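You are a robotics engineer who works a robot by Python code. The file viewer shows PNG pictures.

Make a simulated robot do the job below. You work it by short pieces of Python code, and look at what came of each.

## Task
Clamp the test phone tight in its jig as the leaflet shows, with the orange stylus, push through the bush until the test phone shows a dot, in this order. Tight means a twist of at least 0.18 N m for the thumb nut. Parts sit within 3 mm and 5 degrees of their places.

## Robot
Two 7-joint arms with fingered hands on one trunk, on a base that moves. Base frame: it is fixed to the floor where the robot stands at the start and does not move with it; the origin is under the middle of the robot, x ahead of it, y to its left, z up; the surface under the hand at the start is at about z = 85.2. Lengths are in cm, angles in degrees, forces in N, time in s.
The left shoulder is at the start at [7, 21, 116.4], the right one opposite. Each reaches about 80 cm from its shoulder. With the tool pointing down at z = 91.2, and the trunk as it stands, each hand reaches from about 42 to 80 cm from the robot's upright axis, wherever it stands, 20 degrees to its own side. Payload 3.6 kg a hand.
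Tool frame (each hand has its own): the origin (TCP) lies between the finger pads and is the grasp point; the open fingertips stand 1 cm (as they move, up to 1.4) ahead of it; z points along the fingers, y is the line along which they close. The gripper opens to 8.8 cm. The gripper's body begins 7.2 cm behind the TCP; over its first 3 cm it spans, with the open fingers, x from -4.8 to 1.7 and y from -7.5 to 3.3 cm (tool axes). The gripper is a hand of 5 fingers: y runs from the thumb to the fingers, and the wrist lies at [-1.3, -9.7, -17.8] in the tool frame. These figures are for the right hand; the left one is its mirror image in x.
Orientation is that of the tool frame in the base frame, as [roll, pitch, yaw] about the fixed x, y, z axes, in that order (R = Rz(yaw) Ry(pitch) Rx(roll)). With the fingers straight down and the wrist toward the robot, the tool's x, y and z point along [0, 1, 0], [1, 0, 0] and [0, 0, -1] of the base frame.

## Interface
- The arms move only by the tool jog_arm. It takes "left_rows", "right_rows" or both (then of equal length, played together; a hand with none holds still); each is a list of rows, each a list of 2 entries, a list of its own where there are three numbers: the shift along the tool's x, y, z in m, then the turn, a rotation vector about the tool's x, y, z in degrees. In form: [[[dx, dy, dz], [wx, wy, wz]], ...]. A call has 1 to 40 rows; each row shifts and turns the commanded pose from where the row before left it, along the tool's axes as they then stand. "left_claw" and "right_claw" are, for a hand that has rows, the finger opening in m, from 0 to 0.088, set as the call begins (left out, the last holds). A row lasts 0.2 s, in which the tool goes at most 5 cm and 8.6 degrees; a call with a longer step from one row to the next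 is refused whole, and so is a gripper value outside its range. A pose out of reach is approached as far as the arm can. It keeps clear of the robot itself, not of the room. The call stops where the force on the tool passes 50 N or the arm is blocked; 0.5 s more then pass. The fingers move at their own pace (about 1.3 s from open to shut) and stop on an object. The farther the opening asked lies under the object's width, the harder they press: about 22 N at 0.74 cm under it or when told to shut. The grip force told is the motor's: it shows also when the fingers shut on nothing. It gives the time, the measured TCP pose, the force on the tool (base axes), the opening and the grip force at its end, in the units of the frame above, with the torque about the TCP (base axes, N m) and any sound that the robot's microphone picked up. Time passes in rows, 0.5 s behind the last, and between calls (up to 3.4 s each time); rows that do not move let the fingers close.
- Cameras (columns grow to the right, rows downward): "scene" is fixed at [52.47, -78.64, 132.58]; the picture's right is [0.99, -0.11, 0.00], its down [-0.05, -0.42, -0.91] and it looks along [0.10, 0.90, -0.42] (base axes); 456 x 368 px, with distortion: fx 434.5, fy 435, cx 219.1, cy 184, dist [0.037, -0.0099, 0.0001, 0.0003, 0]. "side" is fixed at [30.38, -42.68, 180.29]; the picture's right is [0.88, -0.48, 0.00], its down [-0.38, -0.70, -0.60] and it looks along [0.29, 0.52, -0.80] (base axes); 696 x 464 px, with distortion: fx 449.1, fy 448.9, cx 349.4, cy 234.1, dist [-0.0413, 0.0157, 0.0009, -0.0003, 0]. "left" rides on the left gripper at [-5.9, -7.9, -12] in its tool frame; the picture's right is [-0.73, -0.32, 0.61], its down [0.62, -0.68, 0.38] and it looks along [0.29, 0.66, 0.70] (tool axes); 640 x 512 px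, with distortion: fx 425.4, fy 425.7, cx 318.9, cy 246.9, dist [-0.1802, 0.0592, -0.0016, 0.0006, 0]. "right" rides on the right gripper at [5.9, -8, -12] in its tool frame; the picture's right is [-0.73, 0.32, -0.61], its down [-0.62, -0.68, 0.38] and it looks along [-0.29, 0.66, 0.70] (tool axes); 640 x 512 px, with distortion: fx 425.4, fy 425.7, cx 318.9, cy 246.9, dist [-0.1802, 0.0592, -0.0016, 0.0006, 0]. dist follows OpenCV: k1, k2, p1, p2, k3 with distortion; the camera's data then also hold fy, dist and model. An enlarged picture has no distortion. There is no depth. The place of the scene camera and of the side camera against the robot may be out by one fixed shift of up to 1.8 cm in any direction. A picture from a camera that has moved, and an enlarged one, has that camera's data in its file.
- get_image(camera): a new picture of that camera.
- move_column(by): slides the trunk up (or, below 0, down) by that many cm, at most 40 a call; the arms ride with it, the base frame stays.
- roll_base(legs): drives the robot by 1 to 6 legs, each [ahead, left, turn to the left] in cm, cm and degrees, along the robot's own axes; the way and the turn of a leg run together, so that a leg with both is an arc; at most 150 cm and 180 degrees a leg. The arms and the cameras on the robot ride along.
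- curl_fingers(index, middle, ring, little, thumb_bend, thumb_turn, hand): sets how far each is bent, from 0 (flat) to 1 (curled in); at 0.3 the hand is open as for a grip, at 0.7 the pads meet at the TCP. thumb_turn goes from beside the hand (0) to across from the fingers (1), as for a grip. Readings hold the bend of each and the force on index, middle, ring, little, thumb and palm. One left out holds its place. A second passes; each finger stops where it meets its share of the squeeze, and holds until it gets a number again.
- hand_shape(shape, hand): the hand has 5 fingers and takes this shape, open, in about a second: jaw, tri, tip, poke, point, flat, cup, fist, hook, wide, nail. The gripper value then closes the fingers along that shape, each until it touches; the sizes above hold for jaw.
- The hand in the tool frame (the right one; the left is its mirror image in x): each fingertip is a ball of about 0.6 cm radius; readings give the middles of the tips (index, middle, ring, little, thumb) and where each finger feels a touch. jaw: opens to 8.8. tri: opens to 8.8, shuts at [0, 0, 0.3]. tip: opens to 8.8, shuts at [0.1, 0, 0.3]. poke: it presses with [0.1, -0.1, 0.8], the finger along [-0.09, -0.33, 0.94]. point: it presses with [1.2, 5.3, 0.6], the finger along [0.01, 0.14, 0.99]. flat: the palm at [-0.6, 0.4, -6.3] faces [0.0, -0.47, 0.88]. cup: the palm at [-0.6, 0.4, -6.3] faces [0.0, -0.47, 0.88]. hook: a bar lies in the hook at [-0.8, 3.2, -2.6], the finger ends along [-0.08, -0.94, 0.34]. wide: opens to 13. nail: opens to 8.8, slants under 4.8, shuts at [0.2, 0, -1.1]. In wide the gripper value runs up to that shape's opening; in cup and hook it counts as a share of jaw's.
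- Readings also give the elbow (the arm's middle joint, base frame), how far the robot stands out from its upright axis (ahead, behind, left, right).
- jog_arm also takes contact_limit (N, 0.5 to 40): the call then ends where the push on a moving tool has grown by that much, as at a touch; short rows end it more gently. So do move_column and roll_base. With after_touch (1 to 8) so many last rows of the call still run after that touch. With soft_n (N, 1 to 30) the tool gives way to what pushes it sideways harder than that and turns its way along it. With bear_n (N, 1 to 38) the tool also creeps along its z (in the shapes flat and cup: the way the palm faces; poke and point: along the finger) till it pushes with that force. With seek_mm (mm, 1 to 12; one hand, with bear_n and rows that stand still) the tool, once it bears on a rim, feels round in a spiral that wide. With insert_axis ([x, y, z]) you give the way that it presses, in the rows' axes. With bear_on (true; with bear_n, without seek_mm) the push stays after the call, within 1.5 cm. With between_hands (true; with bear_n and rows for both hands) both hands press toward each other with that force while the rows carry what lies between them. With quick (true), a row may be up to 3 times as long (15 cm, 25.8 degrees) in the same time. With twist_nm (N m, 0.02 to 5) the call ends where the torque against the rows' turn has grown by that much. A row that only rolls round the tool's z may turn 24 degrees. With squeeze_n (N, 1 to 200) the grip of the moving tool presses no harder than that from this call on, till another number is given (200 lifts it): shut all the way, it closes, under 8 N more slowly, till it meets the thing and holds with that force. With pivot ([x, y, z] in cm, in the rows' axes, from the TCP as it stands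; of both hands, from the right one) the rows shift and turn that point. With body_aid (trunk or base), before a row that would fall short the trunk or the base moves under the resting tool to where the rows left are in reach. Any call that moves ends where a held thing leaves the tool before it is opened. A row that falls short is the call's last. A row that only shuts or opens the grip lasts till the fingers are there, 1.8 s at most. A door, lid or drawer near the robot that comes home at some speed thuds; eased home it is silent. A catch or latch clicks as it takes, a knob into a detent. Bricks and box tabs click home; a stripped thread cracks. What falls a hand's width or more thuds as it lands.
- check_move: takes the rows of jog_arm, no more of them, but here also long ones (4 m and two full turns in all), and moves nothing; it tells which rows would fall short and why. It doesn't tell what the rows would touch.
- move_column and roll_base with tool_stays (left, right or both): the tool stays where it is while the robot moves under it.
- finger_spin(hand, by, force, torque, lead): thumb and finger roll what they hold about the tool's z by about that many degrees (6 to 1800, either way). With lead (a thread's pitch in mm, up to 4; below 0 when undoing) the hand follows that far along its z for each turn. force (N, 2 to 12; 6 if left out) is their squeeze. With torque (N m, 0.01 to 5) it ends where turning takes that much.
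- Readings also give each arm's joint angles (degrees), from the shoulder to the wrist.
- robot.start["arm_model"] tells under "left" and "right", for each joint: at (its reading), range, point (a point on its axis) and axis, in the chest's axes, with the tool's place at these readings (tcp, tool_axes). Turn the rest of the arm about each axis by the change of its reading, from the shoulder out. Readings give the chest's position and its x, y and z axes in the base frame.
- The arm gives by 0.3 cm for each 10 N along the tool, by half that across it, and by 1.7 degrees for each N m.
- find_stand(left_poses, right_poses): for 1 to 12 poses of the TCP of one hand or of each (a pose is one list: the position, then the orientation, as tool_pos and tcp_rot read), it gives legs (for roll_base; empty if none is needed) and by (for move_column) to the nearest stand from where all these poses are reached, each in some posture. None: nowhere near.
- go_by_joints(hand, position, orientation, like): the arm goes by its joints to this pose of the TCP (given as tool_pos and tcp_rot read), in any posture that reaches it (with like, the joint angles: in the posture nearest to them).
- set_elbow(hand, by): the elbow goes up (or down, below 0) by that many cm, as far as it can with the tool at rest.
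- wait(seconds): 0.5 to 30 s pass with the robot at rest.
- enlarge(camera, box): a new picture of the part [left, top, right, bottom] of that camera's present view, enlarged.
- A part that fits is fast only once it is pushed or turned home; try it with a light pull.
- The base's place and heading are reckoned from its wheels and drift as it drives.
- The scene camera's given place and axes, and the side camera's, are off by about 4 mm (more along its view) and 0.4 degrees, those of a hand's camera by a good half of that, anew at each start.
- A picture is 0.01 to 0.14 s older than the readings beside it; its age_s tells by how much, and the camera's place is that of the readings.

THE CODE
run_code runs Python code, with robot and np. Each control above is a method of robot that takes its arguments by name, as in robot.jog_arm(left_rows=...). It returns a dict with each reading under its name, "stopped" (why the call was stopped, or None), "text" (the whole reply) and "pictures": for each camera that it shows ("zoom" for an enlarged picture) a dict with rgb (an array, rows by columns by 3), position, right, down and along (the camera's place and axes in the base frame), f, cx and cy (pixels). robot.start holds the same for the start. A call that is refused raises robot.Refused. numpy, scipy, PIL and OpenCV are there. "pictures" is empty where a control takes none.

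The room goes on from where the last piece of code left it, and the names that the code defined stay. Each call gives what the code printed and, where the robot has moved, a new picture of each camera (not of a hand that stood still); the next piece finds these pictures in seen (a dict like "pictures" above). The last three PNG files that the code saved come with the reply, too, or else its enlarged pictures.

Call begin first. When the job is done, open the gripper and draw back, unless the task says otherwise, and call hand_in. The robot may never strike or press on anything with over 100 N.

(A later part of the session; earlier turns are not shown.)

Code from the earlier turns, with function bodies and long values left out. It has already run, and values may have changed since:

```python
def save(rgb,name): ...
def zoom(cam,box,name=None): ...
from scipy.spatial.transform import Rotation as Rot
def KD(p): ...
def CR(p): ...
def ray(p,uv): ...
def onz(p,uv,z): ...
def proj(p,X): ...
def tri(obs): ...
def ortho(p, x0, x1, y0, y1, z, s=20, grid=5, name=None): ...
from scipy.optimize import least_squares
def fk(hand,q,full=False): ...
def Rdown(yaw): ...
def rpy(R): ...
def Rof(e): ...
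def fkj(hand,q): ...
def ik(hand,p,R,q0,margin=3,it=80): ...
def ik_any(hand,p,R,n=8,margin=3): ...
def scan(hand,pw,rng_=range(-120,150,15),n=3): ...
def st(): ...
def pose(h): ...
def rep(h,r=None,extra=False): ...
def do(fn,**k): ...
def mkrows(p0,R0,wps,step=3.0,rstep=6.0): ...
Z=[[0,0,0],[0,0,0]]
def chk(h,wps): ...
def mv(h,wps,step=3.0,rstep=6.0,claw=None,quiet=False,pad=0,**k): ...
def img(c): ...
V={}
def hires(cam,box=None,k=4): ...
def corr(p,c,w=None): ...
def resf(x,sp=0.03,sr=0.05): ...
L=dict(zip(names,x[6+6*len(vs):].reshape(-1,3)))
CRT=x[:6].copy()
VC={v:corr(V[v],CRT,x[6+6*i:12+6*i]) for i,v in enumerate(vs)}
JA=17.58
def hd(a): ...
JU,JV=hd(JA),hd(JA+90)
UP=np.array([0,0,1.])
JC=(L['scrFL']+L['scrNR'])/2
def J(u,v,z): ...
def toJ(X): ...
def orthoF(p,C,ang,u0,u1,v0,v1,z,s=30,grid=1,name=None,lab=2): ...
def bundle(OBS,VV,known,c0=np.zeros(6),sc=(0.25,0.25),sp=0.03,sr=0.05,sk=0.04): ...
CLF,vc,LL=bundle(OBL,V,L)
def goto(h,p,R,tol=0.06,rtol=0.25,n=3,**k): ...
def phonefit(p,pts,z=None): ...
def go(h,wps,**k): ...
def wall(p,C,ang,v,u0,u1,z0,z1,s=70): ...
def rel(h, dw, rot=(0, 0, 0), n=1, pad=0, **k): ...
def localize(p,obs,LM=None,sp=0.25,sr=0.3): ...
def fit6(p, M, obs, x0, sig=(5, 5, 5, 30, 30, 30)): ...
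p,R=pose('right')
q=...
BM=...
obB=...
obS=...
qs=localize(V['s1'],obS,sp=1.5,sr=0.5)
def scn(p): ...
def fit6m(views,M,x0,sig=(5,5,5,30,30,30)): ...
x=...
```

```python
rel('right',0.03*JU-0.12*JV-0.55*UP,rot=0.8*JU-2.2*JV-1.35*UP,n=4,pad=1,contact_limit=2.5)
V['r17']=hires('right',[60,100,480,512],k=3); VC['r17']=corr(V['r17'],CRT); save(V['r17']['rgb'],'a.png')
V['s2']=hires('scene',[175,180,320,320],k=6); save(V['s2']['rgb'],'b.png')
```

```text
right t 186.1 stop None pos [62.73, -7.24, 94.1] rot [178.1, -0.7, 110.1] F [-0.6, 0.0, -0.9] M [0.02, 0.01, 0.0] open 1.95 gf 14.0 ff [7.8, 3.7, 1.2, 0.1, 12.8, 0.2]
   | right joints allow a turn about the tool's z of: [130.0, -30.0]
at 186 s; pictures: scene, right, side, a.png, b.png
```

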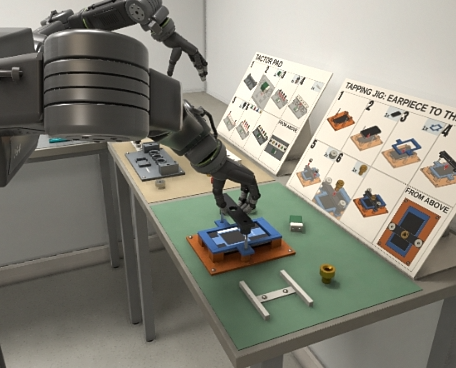

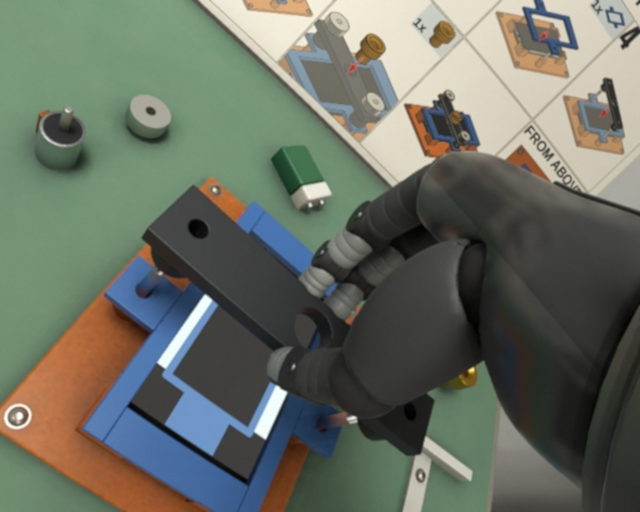

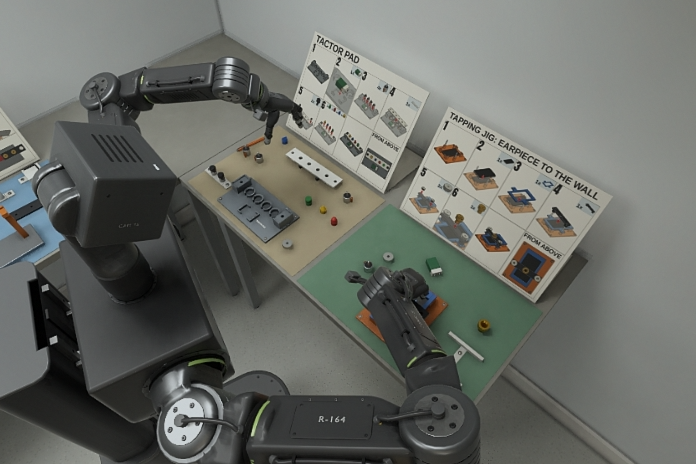

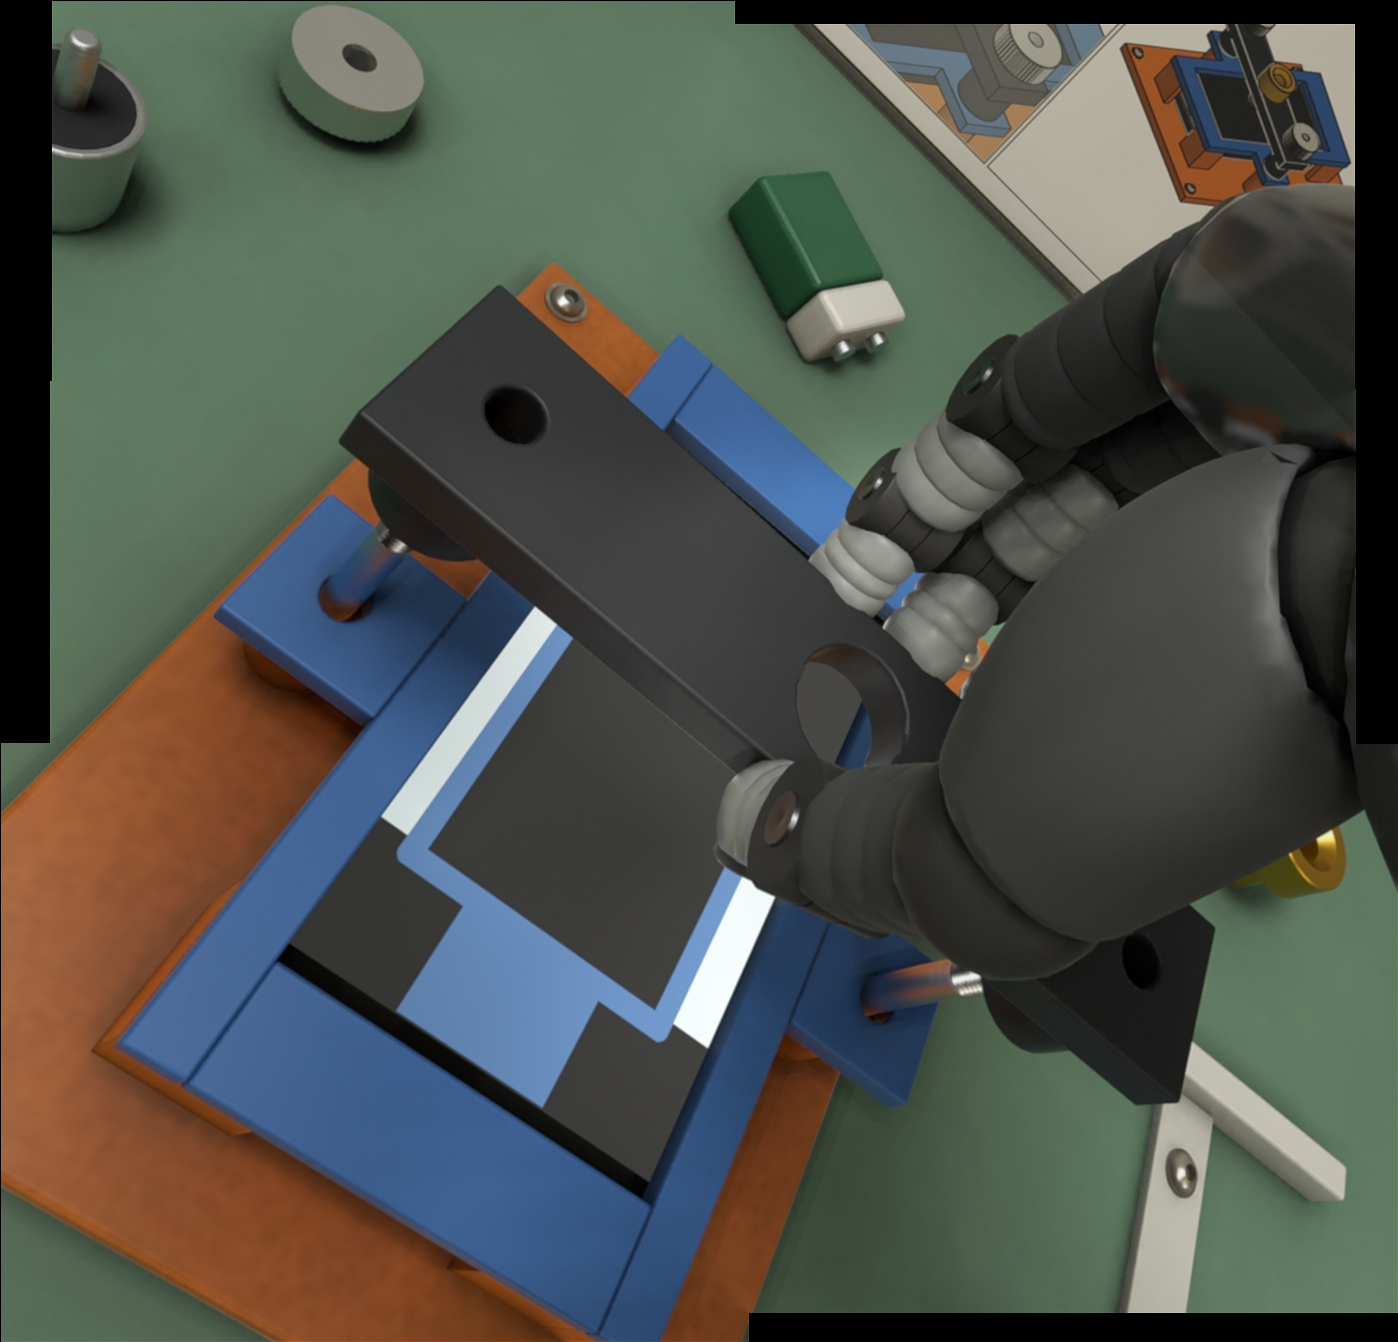

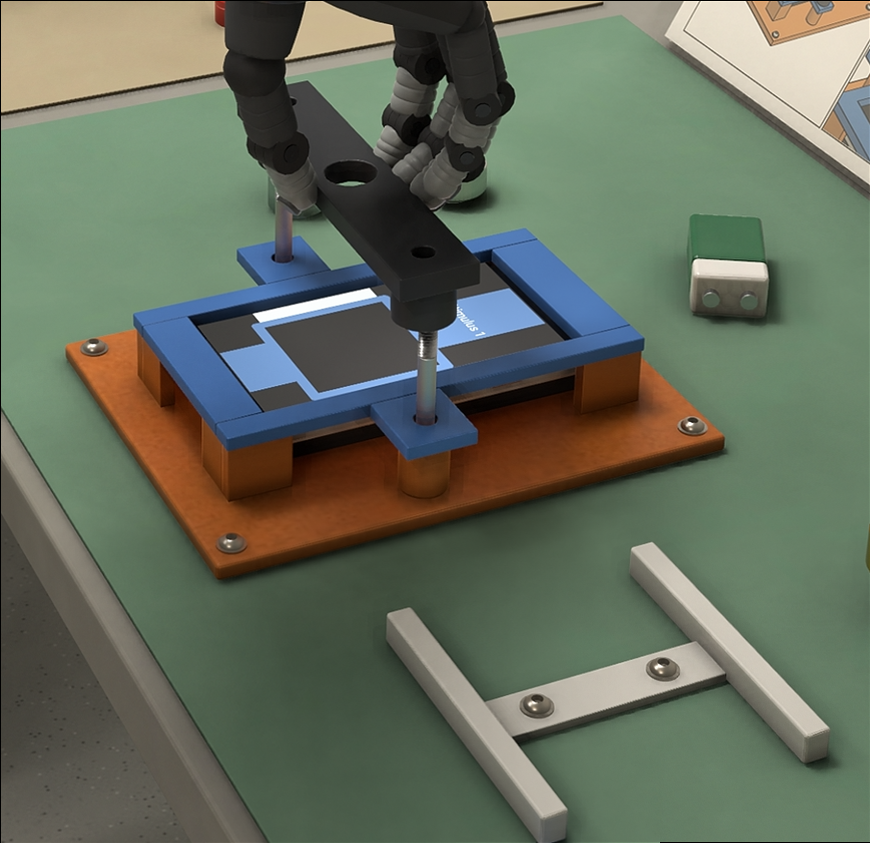

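```python
q=localize(VC['r17'],dict(p_bBL=(397,1010),p_bBR=(544,1106),p_sqBL=(429,849),p_sqBR=(655,1009),scrFL=(566,302),nut1=(359,58),standF=(1181,1172)))
obB=dict(FL=(500,286),NL=(361,411),NLb=(339,440),hL=(516,414),hR=(1141,961),FR=(1214,929),NR=(1179,1101),NRb=(1136,1104),hC=(852,709))
x=fit6m([(q,obB,2.0),(qs,dict(hR=(423,253),hC=(350,173),NR=(399,277),FR=(480,262),NRb=(400,302),FL=(307,81)),1.0)],BM,[-1.3,0,94.2,0,0,0])
print('foot bottoms',x[:3]+Rot.from_rotvec(np.radians(x[3:])).apply([[0,5.4,-2.25],[0,-5.4,-2.25]]))
```

```text
cam shift (jig axes) [-0.15  0.14 -0.2 ] rot [-0.08 -0.15 -0.22] px [ 0.79  1.23 -0.94  0.79 -0.67 -1.13 -1.64 -0.89  1.27  0.88  0.68  0.05  1.1  -1.08]
pose u,v,z [-1.44 -0.01 94.23] turn u,v,z [-0.21 -0.46 -1.77] res [ 0.06 -0.71  0.39 -0.64 -0.34  1.23  0.47  0.05  0.46 -1.37  0.33 -1.56  1.59 -0.62 -0.19 -0.17  1.06 -0.66 -1.2  -0.72 -0.5   0.42 -0.06  2.23 -1.88  0.4
 -1.39  1.03 -0.2   1.01]
foot bottoms [[-1.25  5.38 91.96]
 [-1.59 -5.42 92.  ]]
at 186 s; pictures: none, as the robot has not moved
```

```python
rel('right',0.11*JU,rot=1.7*UP,n=2,pad=1)
rel('right',-0.9*UP,n=8,contact_limit=2.5); rep('right',extra=True)
V['r18']=hires('right',[60,100,480,512],k=3); VC['r18']=corr(V['r18'],CRT); save(V['r18']['rgb'],'a.png')
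V['s3']=hires('scene',[175,180,320,320],k=6); save(V['s3']['rgb'],'b.png')
```

```text
right t 187.1 stop None pos [62.83, -7.38, 94.0] rot [177.8, -0.6, 111.6] F [0.3, -0.6, 0.3] M [0.01, -0.01, -0.05] open 1.94 gf 14.0 ff [7.4, 3.7, 1.4, 0.1, 12.5, 0.0]
   | right joints allow a turn about the tool's z of: [130.0, -30.0]
right t 189.2 stop stopped in row 8 (right hand): the force on the tool changed by as much as was asked; the commanded pose now lies on the row's line, as far along as the tool got pos [62.85, -7.21, 93.51] rot [177.9, -0.5, 111.7] F [-2.1, 1.5, 0.3] M [-0.01, 0.03, -0.01] open 1.9 gf 14.4 ff [6.8, 3.4, 1.7, 0.0, 13.4, 0.0]
   | right joints allow a turn about the tool's z of: [130.0, -30.0]
   | stopped in row 8 (right hand): the force on the tool changed by as much as was asked; the commanded pose now lies on the row's line, as far along as the tool got
right t 189.2 stop stopped in row 8 (right hand): the force on the tool changed by as much as was asked; the commanded pose now lies on the row's line, as far along as the tool got pos [62.85, -7.21, 93.51] rot [177.9, -0.5, 111.7] F [-2.1, 1.5, 0.3] M [-0.01, 0.03, -0.01] open 1.9 gf 14.4 ff [6.8, 3.4, 1.7, 0.0, 13.4, 0.0]
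   | right joints allow a turn about the tool's z of: [130.0, -30.0]
   | stopped in row 8 (right hand): the force on the tool changed by as much as was asked; the commanded pose now lies on the row's line, as far along as the tool got
   q [107.3, 37.8, -122.0, 119.7, 48.5, -49.3, 80.9] elbow [44.94, -37.7, 123.19] tips [[0.38, 1.5, 0.29], [-0.93, 1.47, 0.28], [-2.28, 1.4, -0.04], [-3.49, 1.19, -0.99], [-0.04, -1.8, 0.33]]
at 189 s; pictures: scene, right, side, a.png, b.png
```

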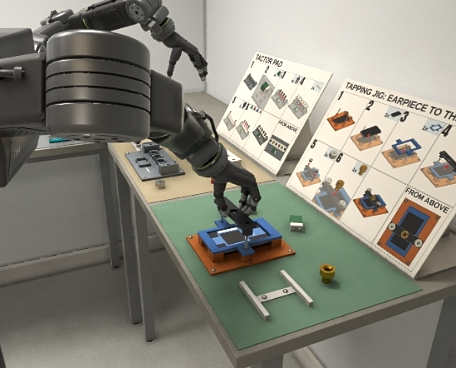

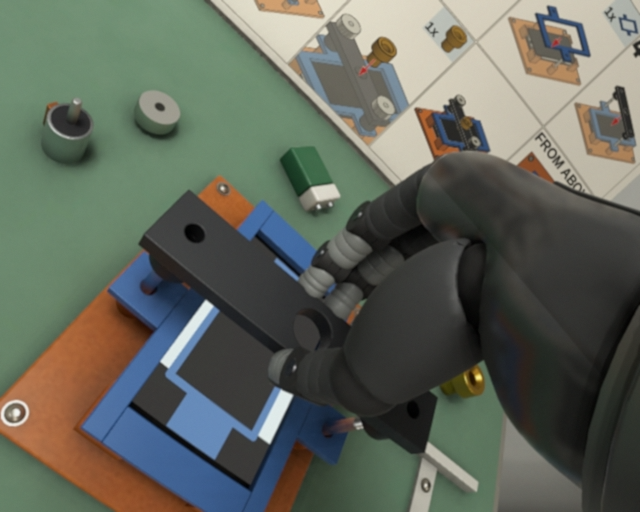

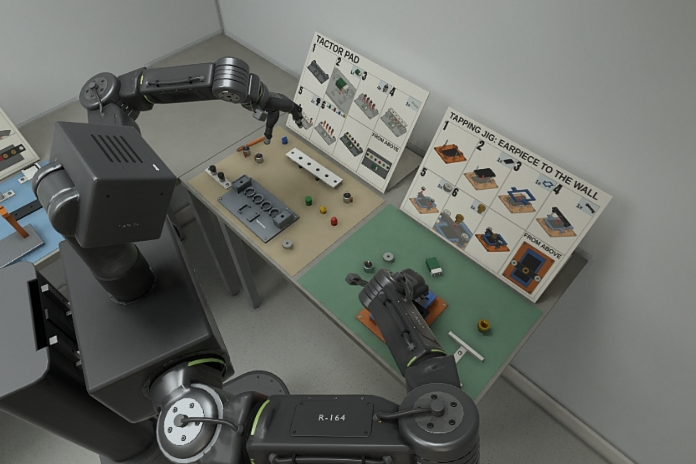

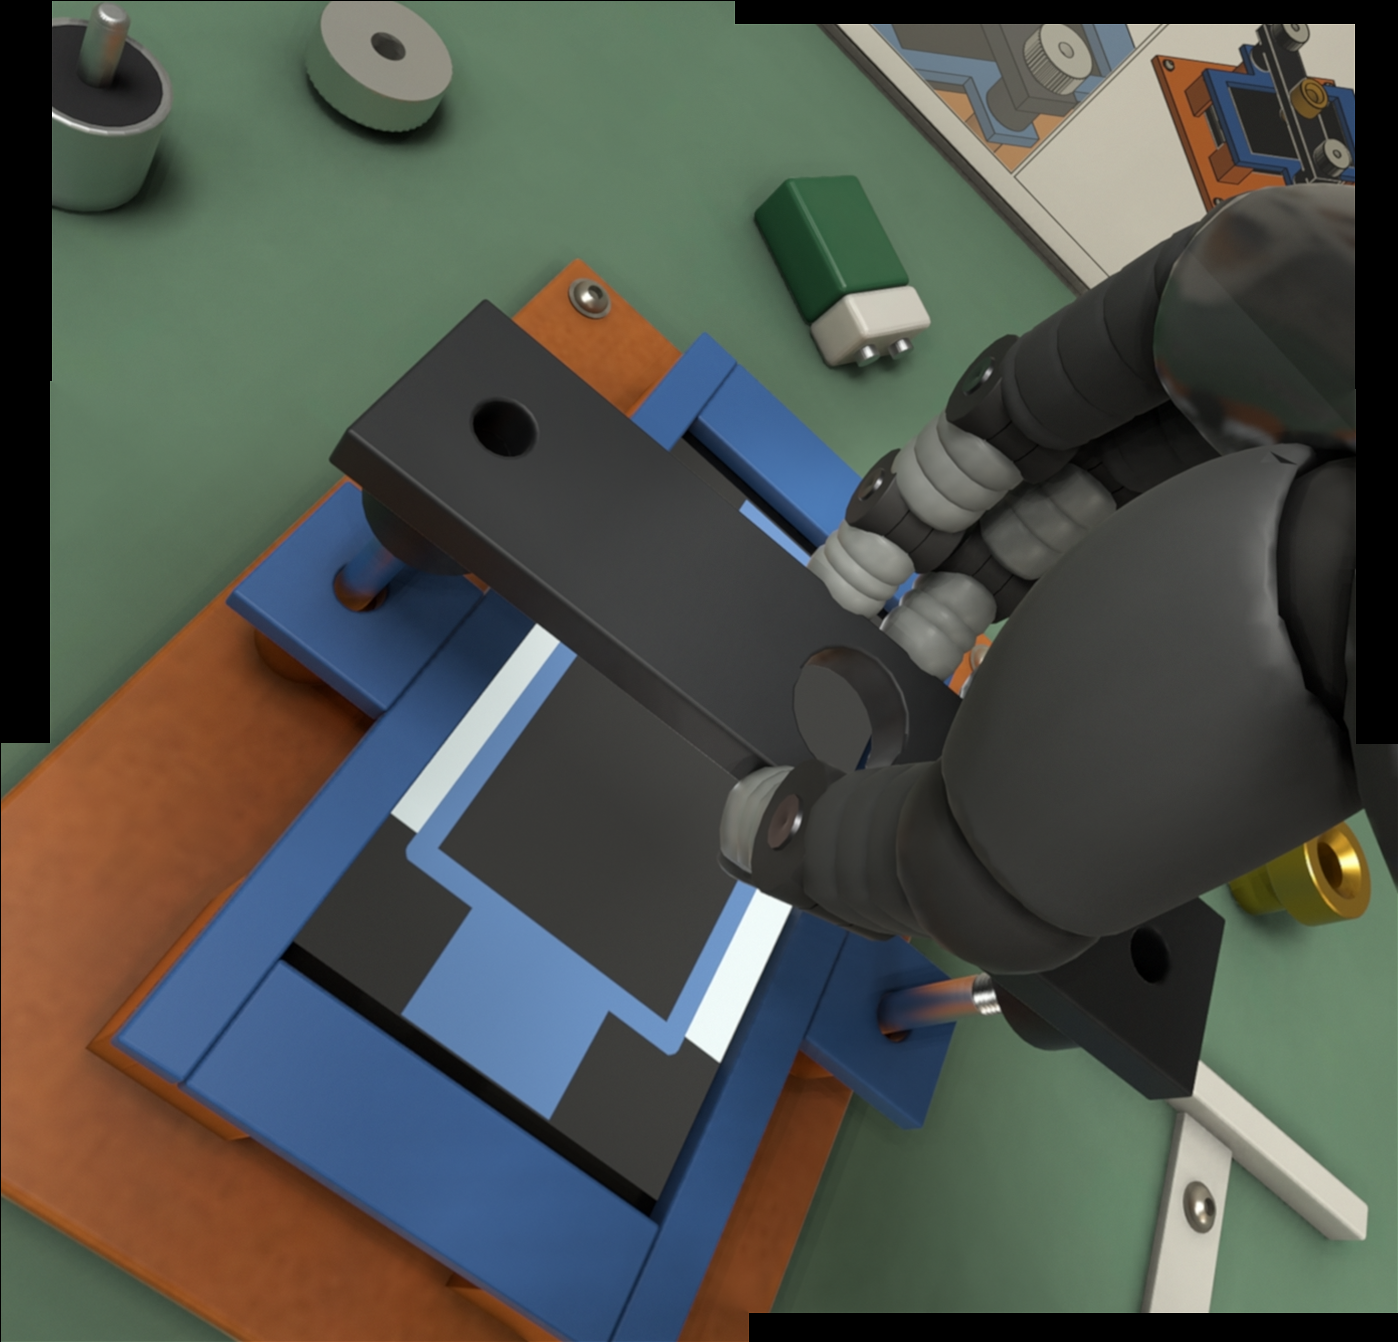

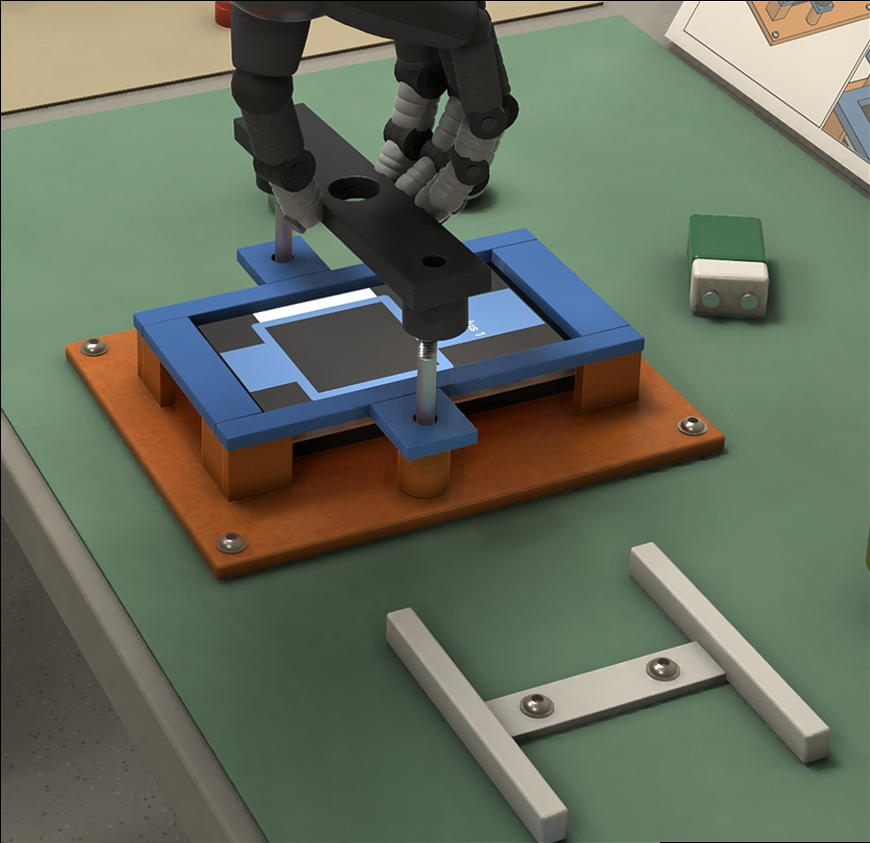

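```python
q=localize(VC['r18'],dict(p_bBL=(401,1014),p_bBR=(549,1118),p_sqBL=(439,848),p_sqBR=(666,1020),scrFL=(590,299),nut1=(388,46),standF=(1199,1207)))
obB=dict(FL=(486,299),NL=(349,430),NLb=(329,460),hL=(505,427),hR=(1150,955),FR=(1224,920),NR=(1193,1096),NRb=(1150,1100),hC=(850,712))
x=fit6m([(q,obB,2.0),(qs,dict(hR=(434,261),hC=(354,188),NR=(413,284),FR=(490,269),NRb=(414,310),NL=(234,119)),1.0)],BM,[-1.3,0,94.2,0,0,0])
print('foot bottoms',x[:3]+Rot.from_rotvec(np.radians(x[3:])).apply([[0,5.4,-2.25],[0,-5.4,-2.25]]))
```

```text
cam shift (jig axes) [-0.2  0.1 -0.1] rot [-0.   -0.1  -0.06] px [ 1.09  0.93 -0.02  1.07 -1.24 -1.31 -1.7  -0.22  0.9  -0.04  0.68  0.33  0.67 -1.08]
pose u,v,z [-1.26  0.06 93.58] turn u,v,z [-2.48 -0.07  0.66] res [-0.28  0.43  0.28 -1.42 -0.33  0.52  0.12  0.09  0.81 -1.2   0.48 -0.77  1.88 -1.15  0.37 -0.23  1.17 -1.34 -1.42  0.05 -0.6   1.5  -0.59  2.87 -0.62 -0.12
 -1.66  1.06 -0.72  0.38]
foot bottoms [[-1.32  5.36 91.1 ]
 [-1.19 -5.43 91.57]]
at 189 s; pictures: none, as the robot has not moved
```

```python
rel('right',-0.1*JU+0.03*JV+0.03*UP,rot=-0.9*UP,n=2,pad=1)
rel('right',-0.8*UP,n=8,contact_limit=2.5); rep('right',extra=True)
V['s4']=hires('scene',[175,180,320,320],k=6); save(V['s4']['rgb'],'b.png')
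```

```text
right t 190.5 stop None pos [62.82, -7.33, 93.5] rot [177.8, -0.9, 110.6] F [-0.8, 1.5, -1.0] M [0.0, 0.02, 0.02] open 1.9 gf 14.3 ff [7.1, 3.6, 2.0, 0.0, 13.2, 0.0]
   | right joints allow a turn about the tool's z of: [130.0, -30.0]
right t 192.0 stop stopped in row 5 (right hand): the force on the tool changed by as much as was asked; the commanded pose now lies on the row's line, as far along as the tool got pos [62.65, -7.1, 93.3] rot [177.8, -0.9, 110.6] F [-1.1, 1.3, 0.2] M [-0.04, 0.02, -0.03] open 1.85 gf 14.1 ff [7.4, 3.7, 1.9, 0.0, 13.2, 0.1]
   | right joints allow a turn about the tool's z of: [130.0, -30.0]
   | stopped in row 5 (right hand): the force on the tool changed by as much as was asked; the commanded pose now lies on the row's line, as far along as the tool got
right t 192.0 stop stopped in row 5 (right hand): the force on the tool changed by as much as was asked; the commanded pose now lies on the row's line, as far along as the tool got pos [62.65, -7.1, 93.3] rot [177.8, -0.9, 110.6] F [-1.1, 1.3, 0.2] M [-0.04, 0.02, -0.03] open 1.85 gf 14.1 ff [7.4, 3.7, 1.9, 0.0, 13.2, 0.1]
   | right joints allow a turn about the tool's z of: [130.0, -30.0]
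   | stopped in row 5 (right hand): the force on the tool changed by as much as was asked; the commanded pose now lies on the row's line, as far along as the tool got
   q [106.7, 37.9, -121.6, 120.0, 47.8, -50.2, 82.2] elbow [45.23, -37.86, 122.77] tips [[0.38, 1.5, 0.29], [-0.93, 1.47, 0.28], [-2.29, 1.4, -0.04], [-3.49, 1.19, -0.99], [-0.04, -1.8, 0.33]]
at 192 s; pictures: scene, side, b.png
```

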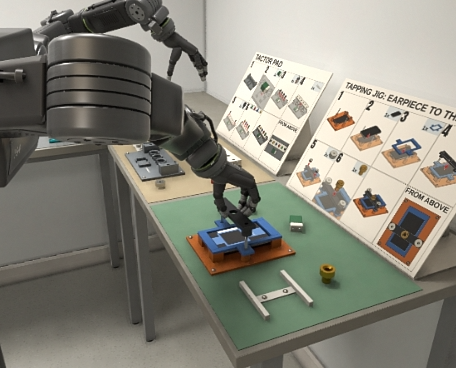

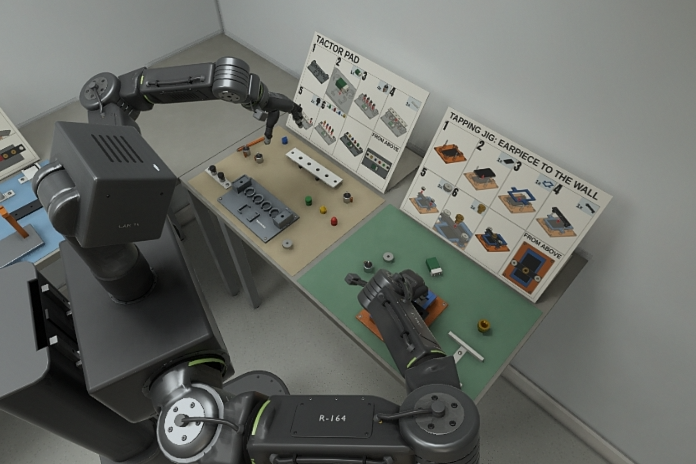

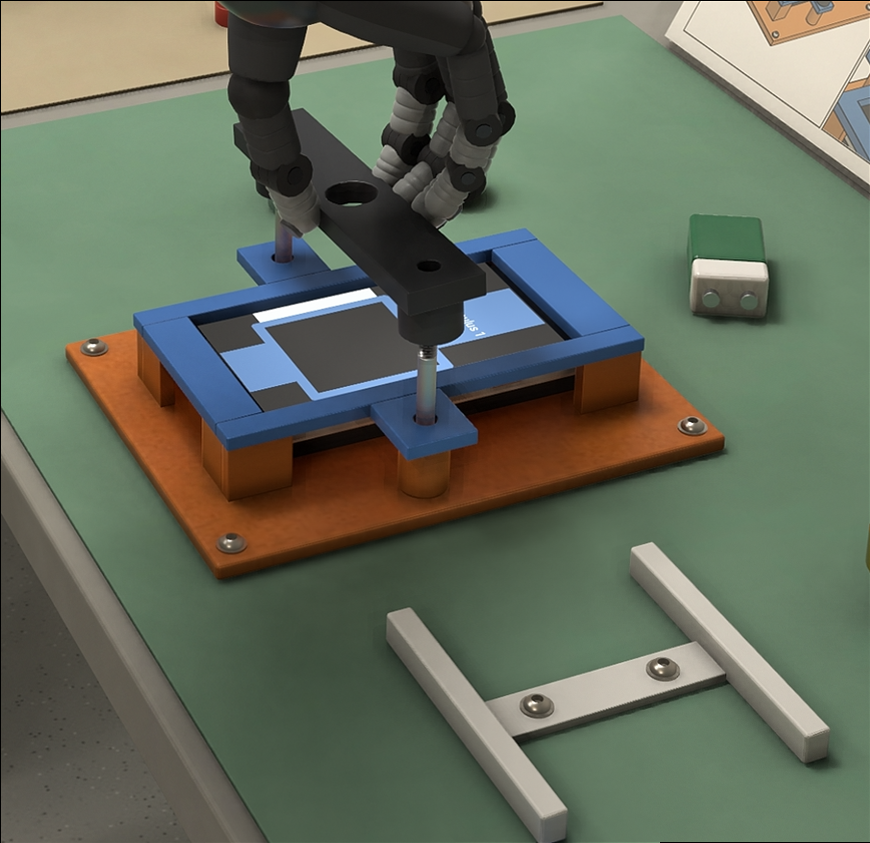

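```python
rel('right',-0.03*JU+0.08*JV,rot=1.5*JU,n=2,pad=1)
rel('right',-1.5*UP,n=10,contact_limit=5); rep('right',extra=True)
V['s5']=hires('scene',[175,180,320,320],k=6); save(V['s5']['rgb'],'b.png')
```

```text
right t 192.8 stop None pos [62.64, -7.09, 93.27] rot [177.9, -2.1, 110.7] F [0.6, 0.2, -0.7] M [0.01, 0.02, 0.01] open 1.88 gf 14.3 ff [7.4, 3.9, 2.1, 0.1, 13.6, 0.2]
   | right joints allow a turn about the tool's z of: [130.0, -30.0]
right t 195.2 stop None pos [62.71, -7.35, 91.87] rot [177.7, -2.1, 110.6] F [0.4, 1.4, -0.6] M [0.0, 0.0, 0.0] open 1.88 gf 13.5 ff [7.4, 3.8, 2.0, 0.1, 13.5, 0.0]
   | right joints allow a turn about the tool's z of: [130.0, -30.0]
right t 195.2 stop None pos [62.71, -7.35, 91.87] rot [177.7, -2.1, 110.6] F [0.4, 1.4, -0.6] M [0.0, 0.0, 0.0] open 1.88 gf 13.5 ff [7.4, 3.8, 2.0, 0.1, 13.5, 0.0]
   | right joints allow a turn about the tool's z of: [130.0, -30.0]
   q [103.9, 38.7, -121.5, 119.4, 44.9, -48.8, 83.2] elbow [45.2, -37.74, 121.67] tips [[0.59, 1.59, 0.38], [-0.93, 1.64, 0.32], [-2.22, 1.5, 0.01], [-3.49, 1.19, -0.99], [-0.04, -1.8, 0.33]]
at 195 s; pictures: scene, right, side, b.png
```

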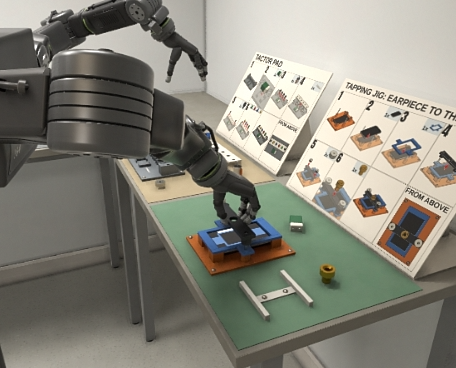

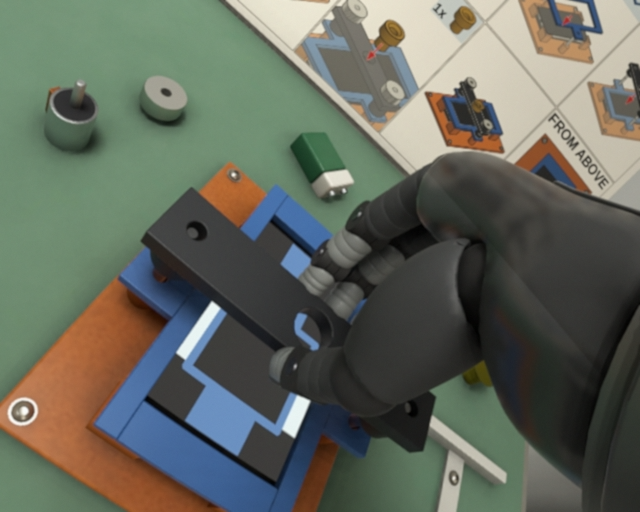

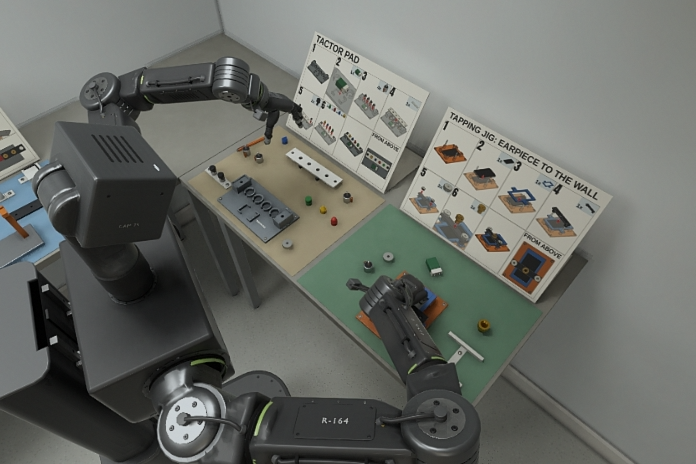

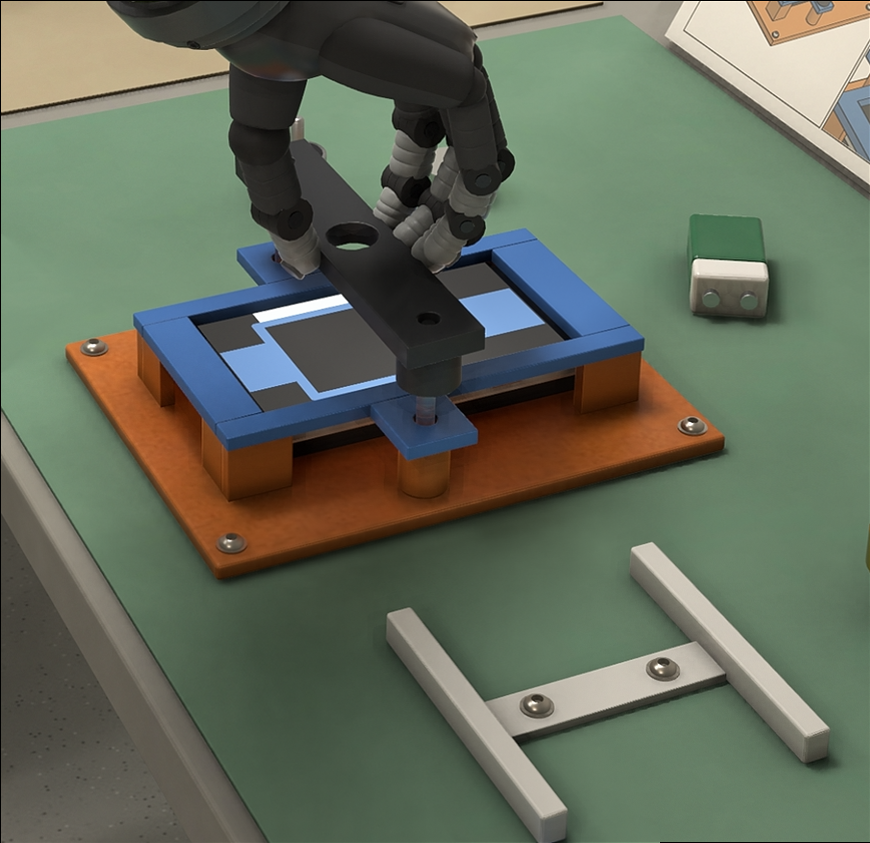

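```python
rel('right',-1.7*UP+0.04*JV,n=12,contact_limit=4); rep('right',extra=True)
if st()['stopped'] and pose('right')[0][2]<90.9:
    r=do('jog_arm',right_rows=[Z],right_claw=0.045); rep('right')
    rel('right',5*UP,n=8,contact_limit=4)
    go('right',[([61,-11,100],Rdown(JA))])
    V['r19']=hires('right',[0,60,400,512],k=3); VC['r19']=corr(V['r19'],CRT); save(V['r19']['rgb'],'a.png')
V['s6']=hires('scene',[175,180,320,320],k=6); save(V['s6']['rgb'],'b.png')
```

```text
right t 198.3 stop stopped in row 12 (right hand): the force on the tool changed by as much as was asked; the commanded pose now lies on the row's line, as far along as the tool got pos [62.67, -7.23, 90.32] rot [177.7, -2.1, 110.6] F [0.2, 0.7, 0.6] M [-0.06, 0.03, 0.02] open 1.88 gf 14.3 ff [8.1, 3.8, 2.0, 0.0, 13.9, 0.1]
   | right joints allow a turn about the tool's z of: [130.0, -30.0]
   | stopped in row 12 (right hand): the force on the tool changed by as much as was asked; the commanded pose now lies on the row's line, as far along as the tool got
right t 198.3 stop stopped in row 12 (right hand): the force on the tool changed by as much as was asked; the commanded pose now lies on the row's line, as far along as the tool got pos [62.67, -7.23, 90.32] rot [177.7, -2.1, 110.6] F [0.2, 0.7, 0.6] M [-0.06, 0.03, 0.02] open 1.88 gf 14.3 ff [8.1, 3.8, 2.0, 0.0, 13.9, 0.1]
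   | right joints allow a turn about the tool's z of: [130.0, -30.0]
   | stopped in row 12 (right hand): the force on the tool changed by as much as was asked; the commanded pose now lies on the row's line, as far along as the tool got
   q [101.5, 38.4, -121.4, 118.6, 42.3, -48.9, 84.1] elbow [45.52, -37.98, 120.69] tips [[0.59, 1.59, 0.38], [-0.93, 1.64, 0.32], [-2.22, 1.5, 0.01], [-3.49, 1.19, -0.99], [0.01, -1.82, 0.23]]
right t 199.8 stop None pos [62.66, -7.23, 90.31] rot [177.7, -2.1, 110.6] F [-0.1, -0.6, 0.1] M [0.01, 0.04, 0.0] open 4.46 gf 0.0 ff [0.0, 0.1, 0.0, 0.0, 0.0, 0.1]
   | right joints allow a turn about the tool's z of: [130.0, -30.0]
right t 202.3 stop None pos [62.81, -7.35, 95.29] rot [177.6, -2.3, 110.7] F [-0.1, 0.8, 0.0] M [0.01, 0.03, 0.02] open 4.5 gf 0.1 ff [0.1, 0.0, 0.0, 0.0, 0.0, 0.0]
   | right joints allow a turn about the tool's z of: [130.0, -30.0]
right t 203.5 stop None pos [60.99, -10.95, 100.03] rot [-180.0, -0.1, 107.9] F [-0.1, -0.4, 0.4] M [0.03, 0.02, 0.01] open 4.5 gf 0.1 ff [0.0, 0.0, 0.0, 0.0, 0.0, 0.0]
   | right joints allow a turn about the tool's z of: [110.0, -130.0]
   err [-0.01  0.05  0.03] [0.1  0.03 0.32]
at 204 s; pictures: scene, right, side, a.png, b.png
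```

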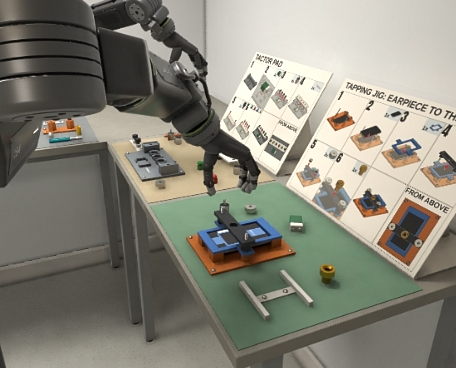

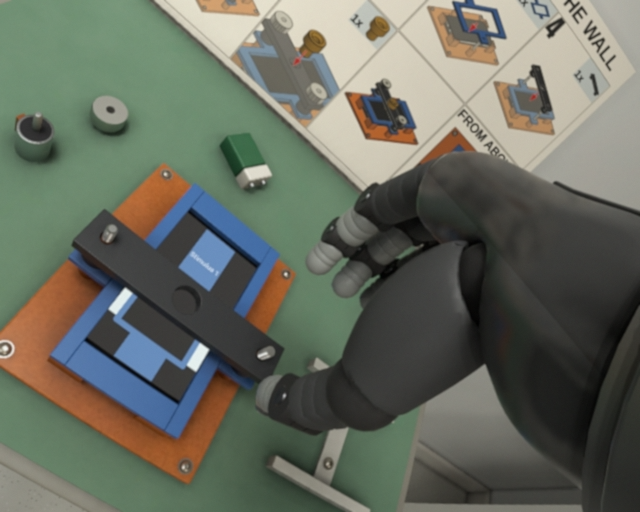

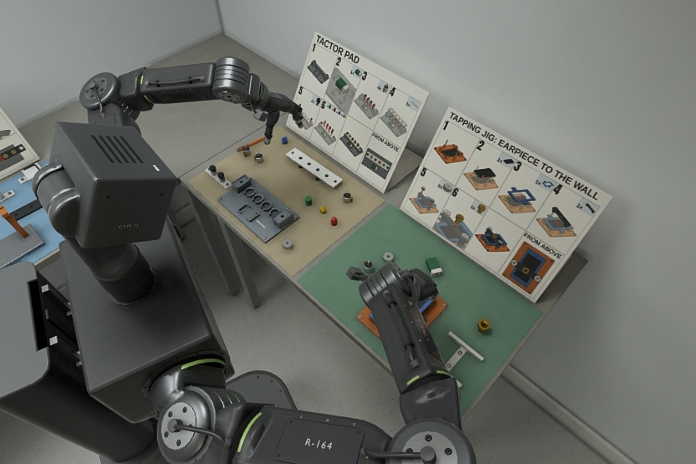

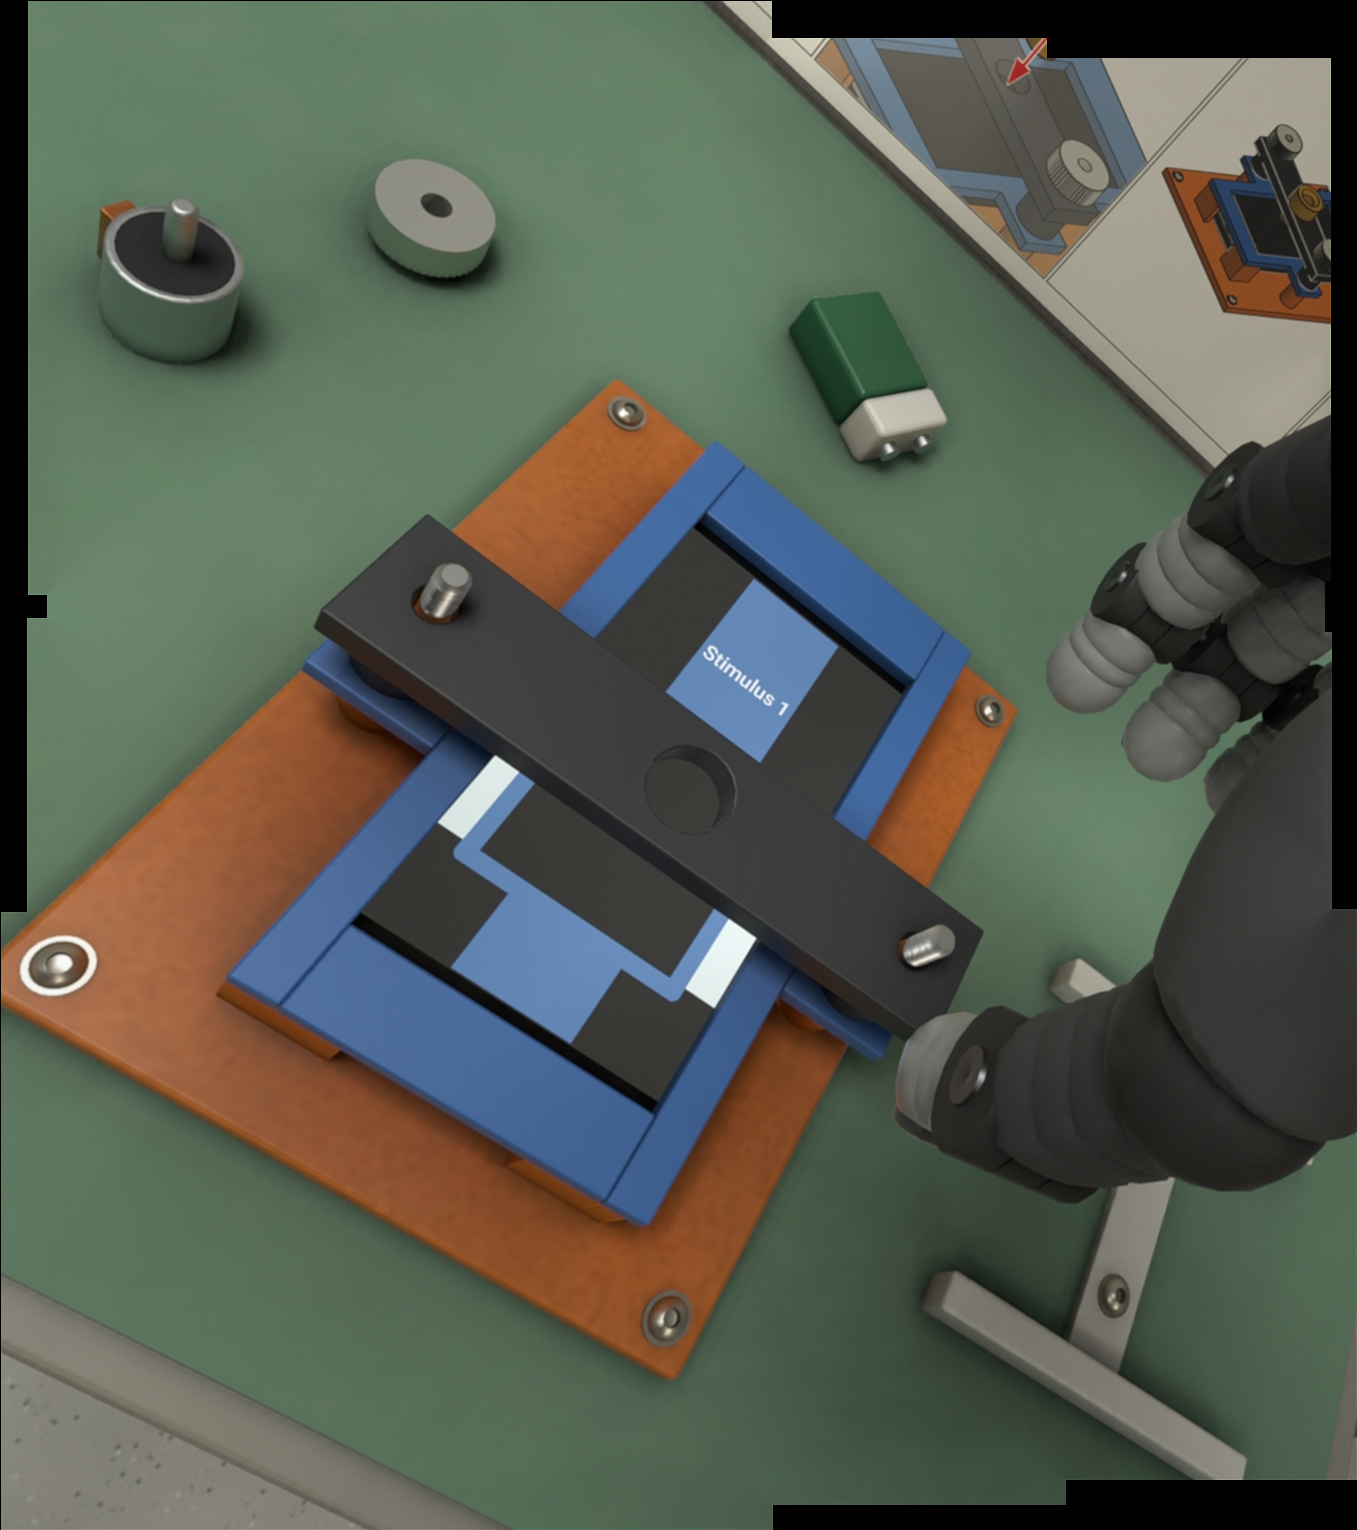

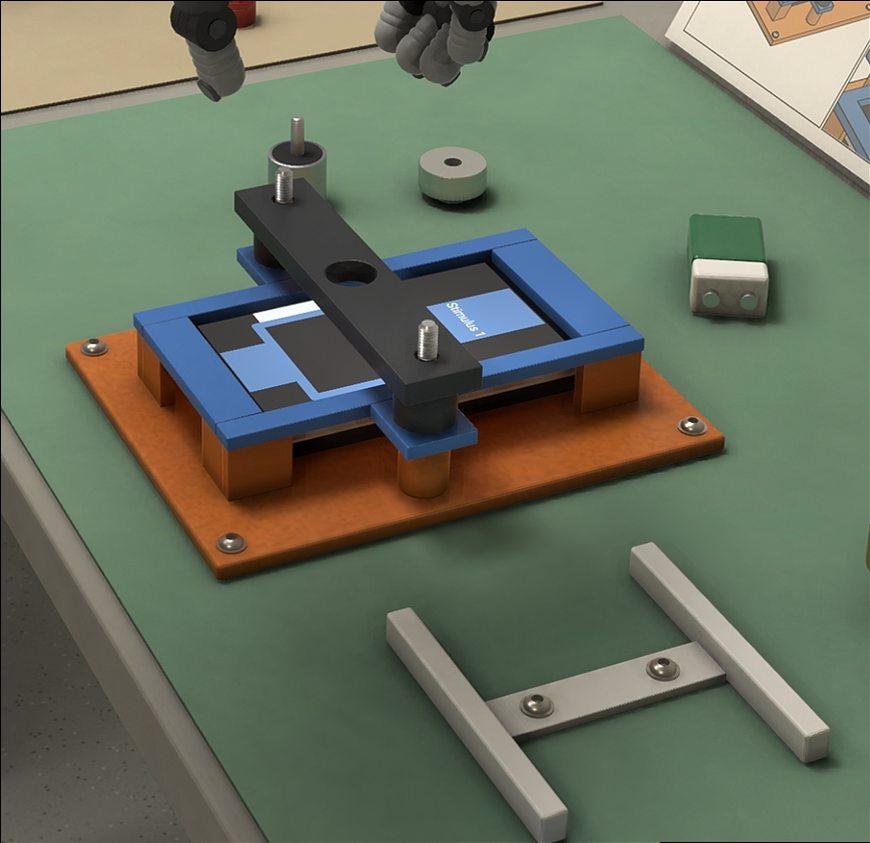

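```python
q=localize(VC['r19'],dict(p_bBL=(452,968),p_bBR=(571,1043),p_sqBL=(480,851),p_sqBR=(668,976),scrFL=(627,413),nut1=(436,205),scrFR=(990,711),scrNR=(666,1318),scrNL=(58,965),studL=(455,577),studR=(944,938)))
x=fit6m([(q,dict(FL=(428,515),NL=(322,610),NLb=(314,627),FR=(983,931),hC=(691,790)),2.0),(qs,dict(hC=(350,273),NR=(406,380),FR=(481,364),NRb=(407,405),NL=(234,194)),1.0)],BM,[-1.3,0,90.5,0,0,0])
BARZ=x[2]; BARC=J(x[0],x[1],x[2])
r=do('hand_shape',shape='tip',hand='right')
r=do('jog_arm',right_rows=[Z],right_claw=0.042)
N1=L['nut1']; NY=45
go('right',[([N1[0],N1[1],97],Rdown(NY))])
chk('right',[([N1[0],N1[1],86.5],Rdown(NY)),([N1[0],N1[1],95],Rdown(NY)),(L['studR']+3*UP,Rdown(NY)),(L['studR'],Rdown(NY))])
goto('right',[N1[0],N1[1],89.3],Rdown(NY),step=1,n=1); rep('right',extra=True)
def near(h,name='a.png',box=None):
    box=box or ([200,215,400,400] if h=='right' else [240,215,440,400])
    p=corr(zoom(h,box),CRT if h=='right' else CLF)
    if name: save(p['rgb'],name)
    return p
p=corr(hires('right',[150,230,420,480],k=3),CRT)
orthoF(p,N1,NY,-3,3,-3,3,86.71,s=80,grid=0.5,lab=1,name='a.png');
```

```text
cam shift (jig axes) [-0.08 -0.01  0.13] rot [-0.13 -0.09  0.08] px [-2.6  -1.05 -2.6  -0.69 -2.32 -2.54 -1.89  0.01  0.4   0.49  0.78 -0.08 -0.09 -0.9   2.94  0.36  1.78  2.7   1.71  0.3   1.96  0.91]
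pose u,v,z [-1.31  0.04 90.56] turn u,v,z [-0.8   0.41 -0.13] res [-0.54  0.02 -0.36 -0.12 -0.38  1.15  1.41 -0.66  0.25 -1.01  0.82  0.38 -0.35  1.43  0.98 -0.24 -1.95 -0.48  0.65 -0.67]
right t 208.1 stop None pos [68.34, 7.31, 97.19] rot [180.0, 0.1, 135.1] F [0.2, -0.5, -0.2] M [-0.03, 0.01, -0.02] open 4.2 gf 0.1 ff [0.0, 0.1, 0.0, 0.1, 0.0, 0.0]
   | right joints allow a turn about the tool's z of: [100.0, -70.0]
   err [-0.14  0.21  0.19] [-0.07 -0.07  0.1 ]
every row is in reach
right fingertips at the last pose, as now bent (base frame): [[66.2, -10.8, 91.3], [64.6, -13.5, 95.6], [65.4, -14.6, 96.3], [66.0, -15.4, 96.8], [62.3, -14.7, 91.3]]
right t 211.0 stop None pos [68.61, 7.17, 89.39] rot [-180.0, 0.2, 134.7] F [-0.3, -0.5, 0.6] M [-0.02, 0.03, 0.0] open 4.2 gf 0.0 ff [0.1, 0.0, 0.1, 0.1, 0.0, 0.0]
   | right joints allow a turn about the tool's z of: [100.0, -10.0]
   err [0.13 0.07 0.09] [-0.14 -0.14 -0.3 ]
right t 211.0 stop None pos [68.61, 7.17, 89.39] rot [-180.0, 0.2, 134.7] F [-0.3, -0.5, 0.6] M [-0.02, 0.03, 0.0] open 4.2 gf 0.0 ff [0.1, 0.0, 0.1, 0.1, 0.0, 0.0]
   | right joints allow a turn about the tool's z of: [100.0, -10.0]
   q [97.0, 11.9, -117.7, 85.7, 71.3, -33.6, 44.9] elbow [50.49, -24.55, 119.45] tips [[-0.02, 2.73, 0.34], [-0.8, -0.26, -4.01], [-2.12, -0.55, -4.71], [-3.07, -0.69, -5.23], [-0.03, -2.85, 0.29]]
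at 211 s; pictures: scene, right, side, a.png
```

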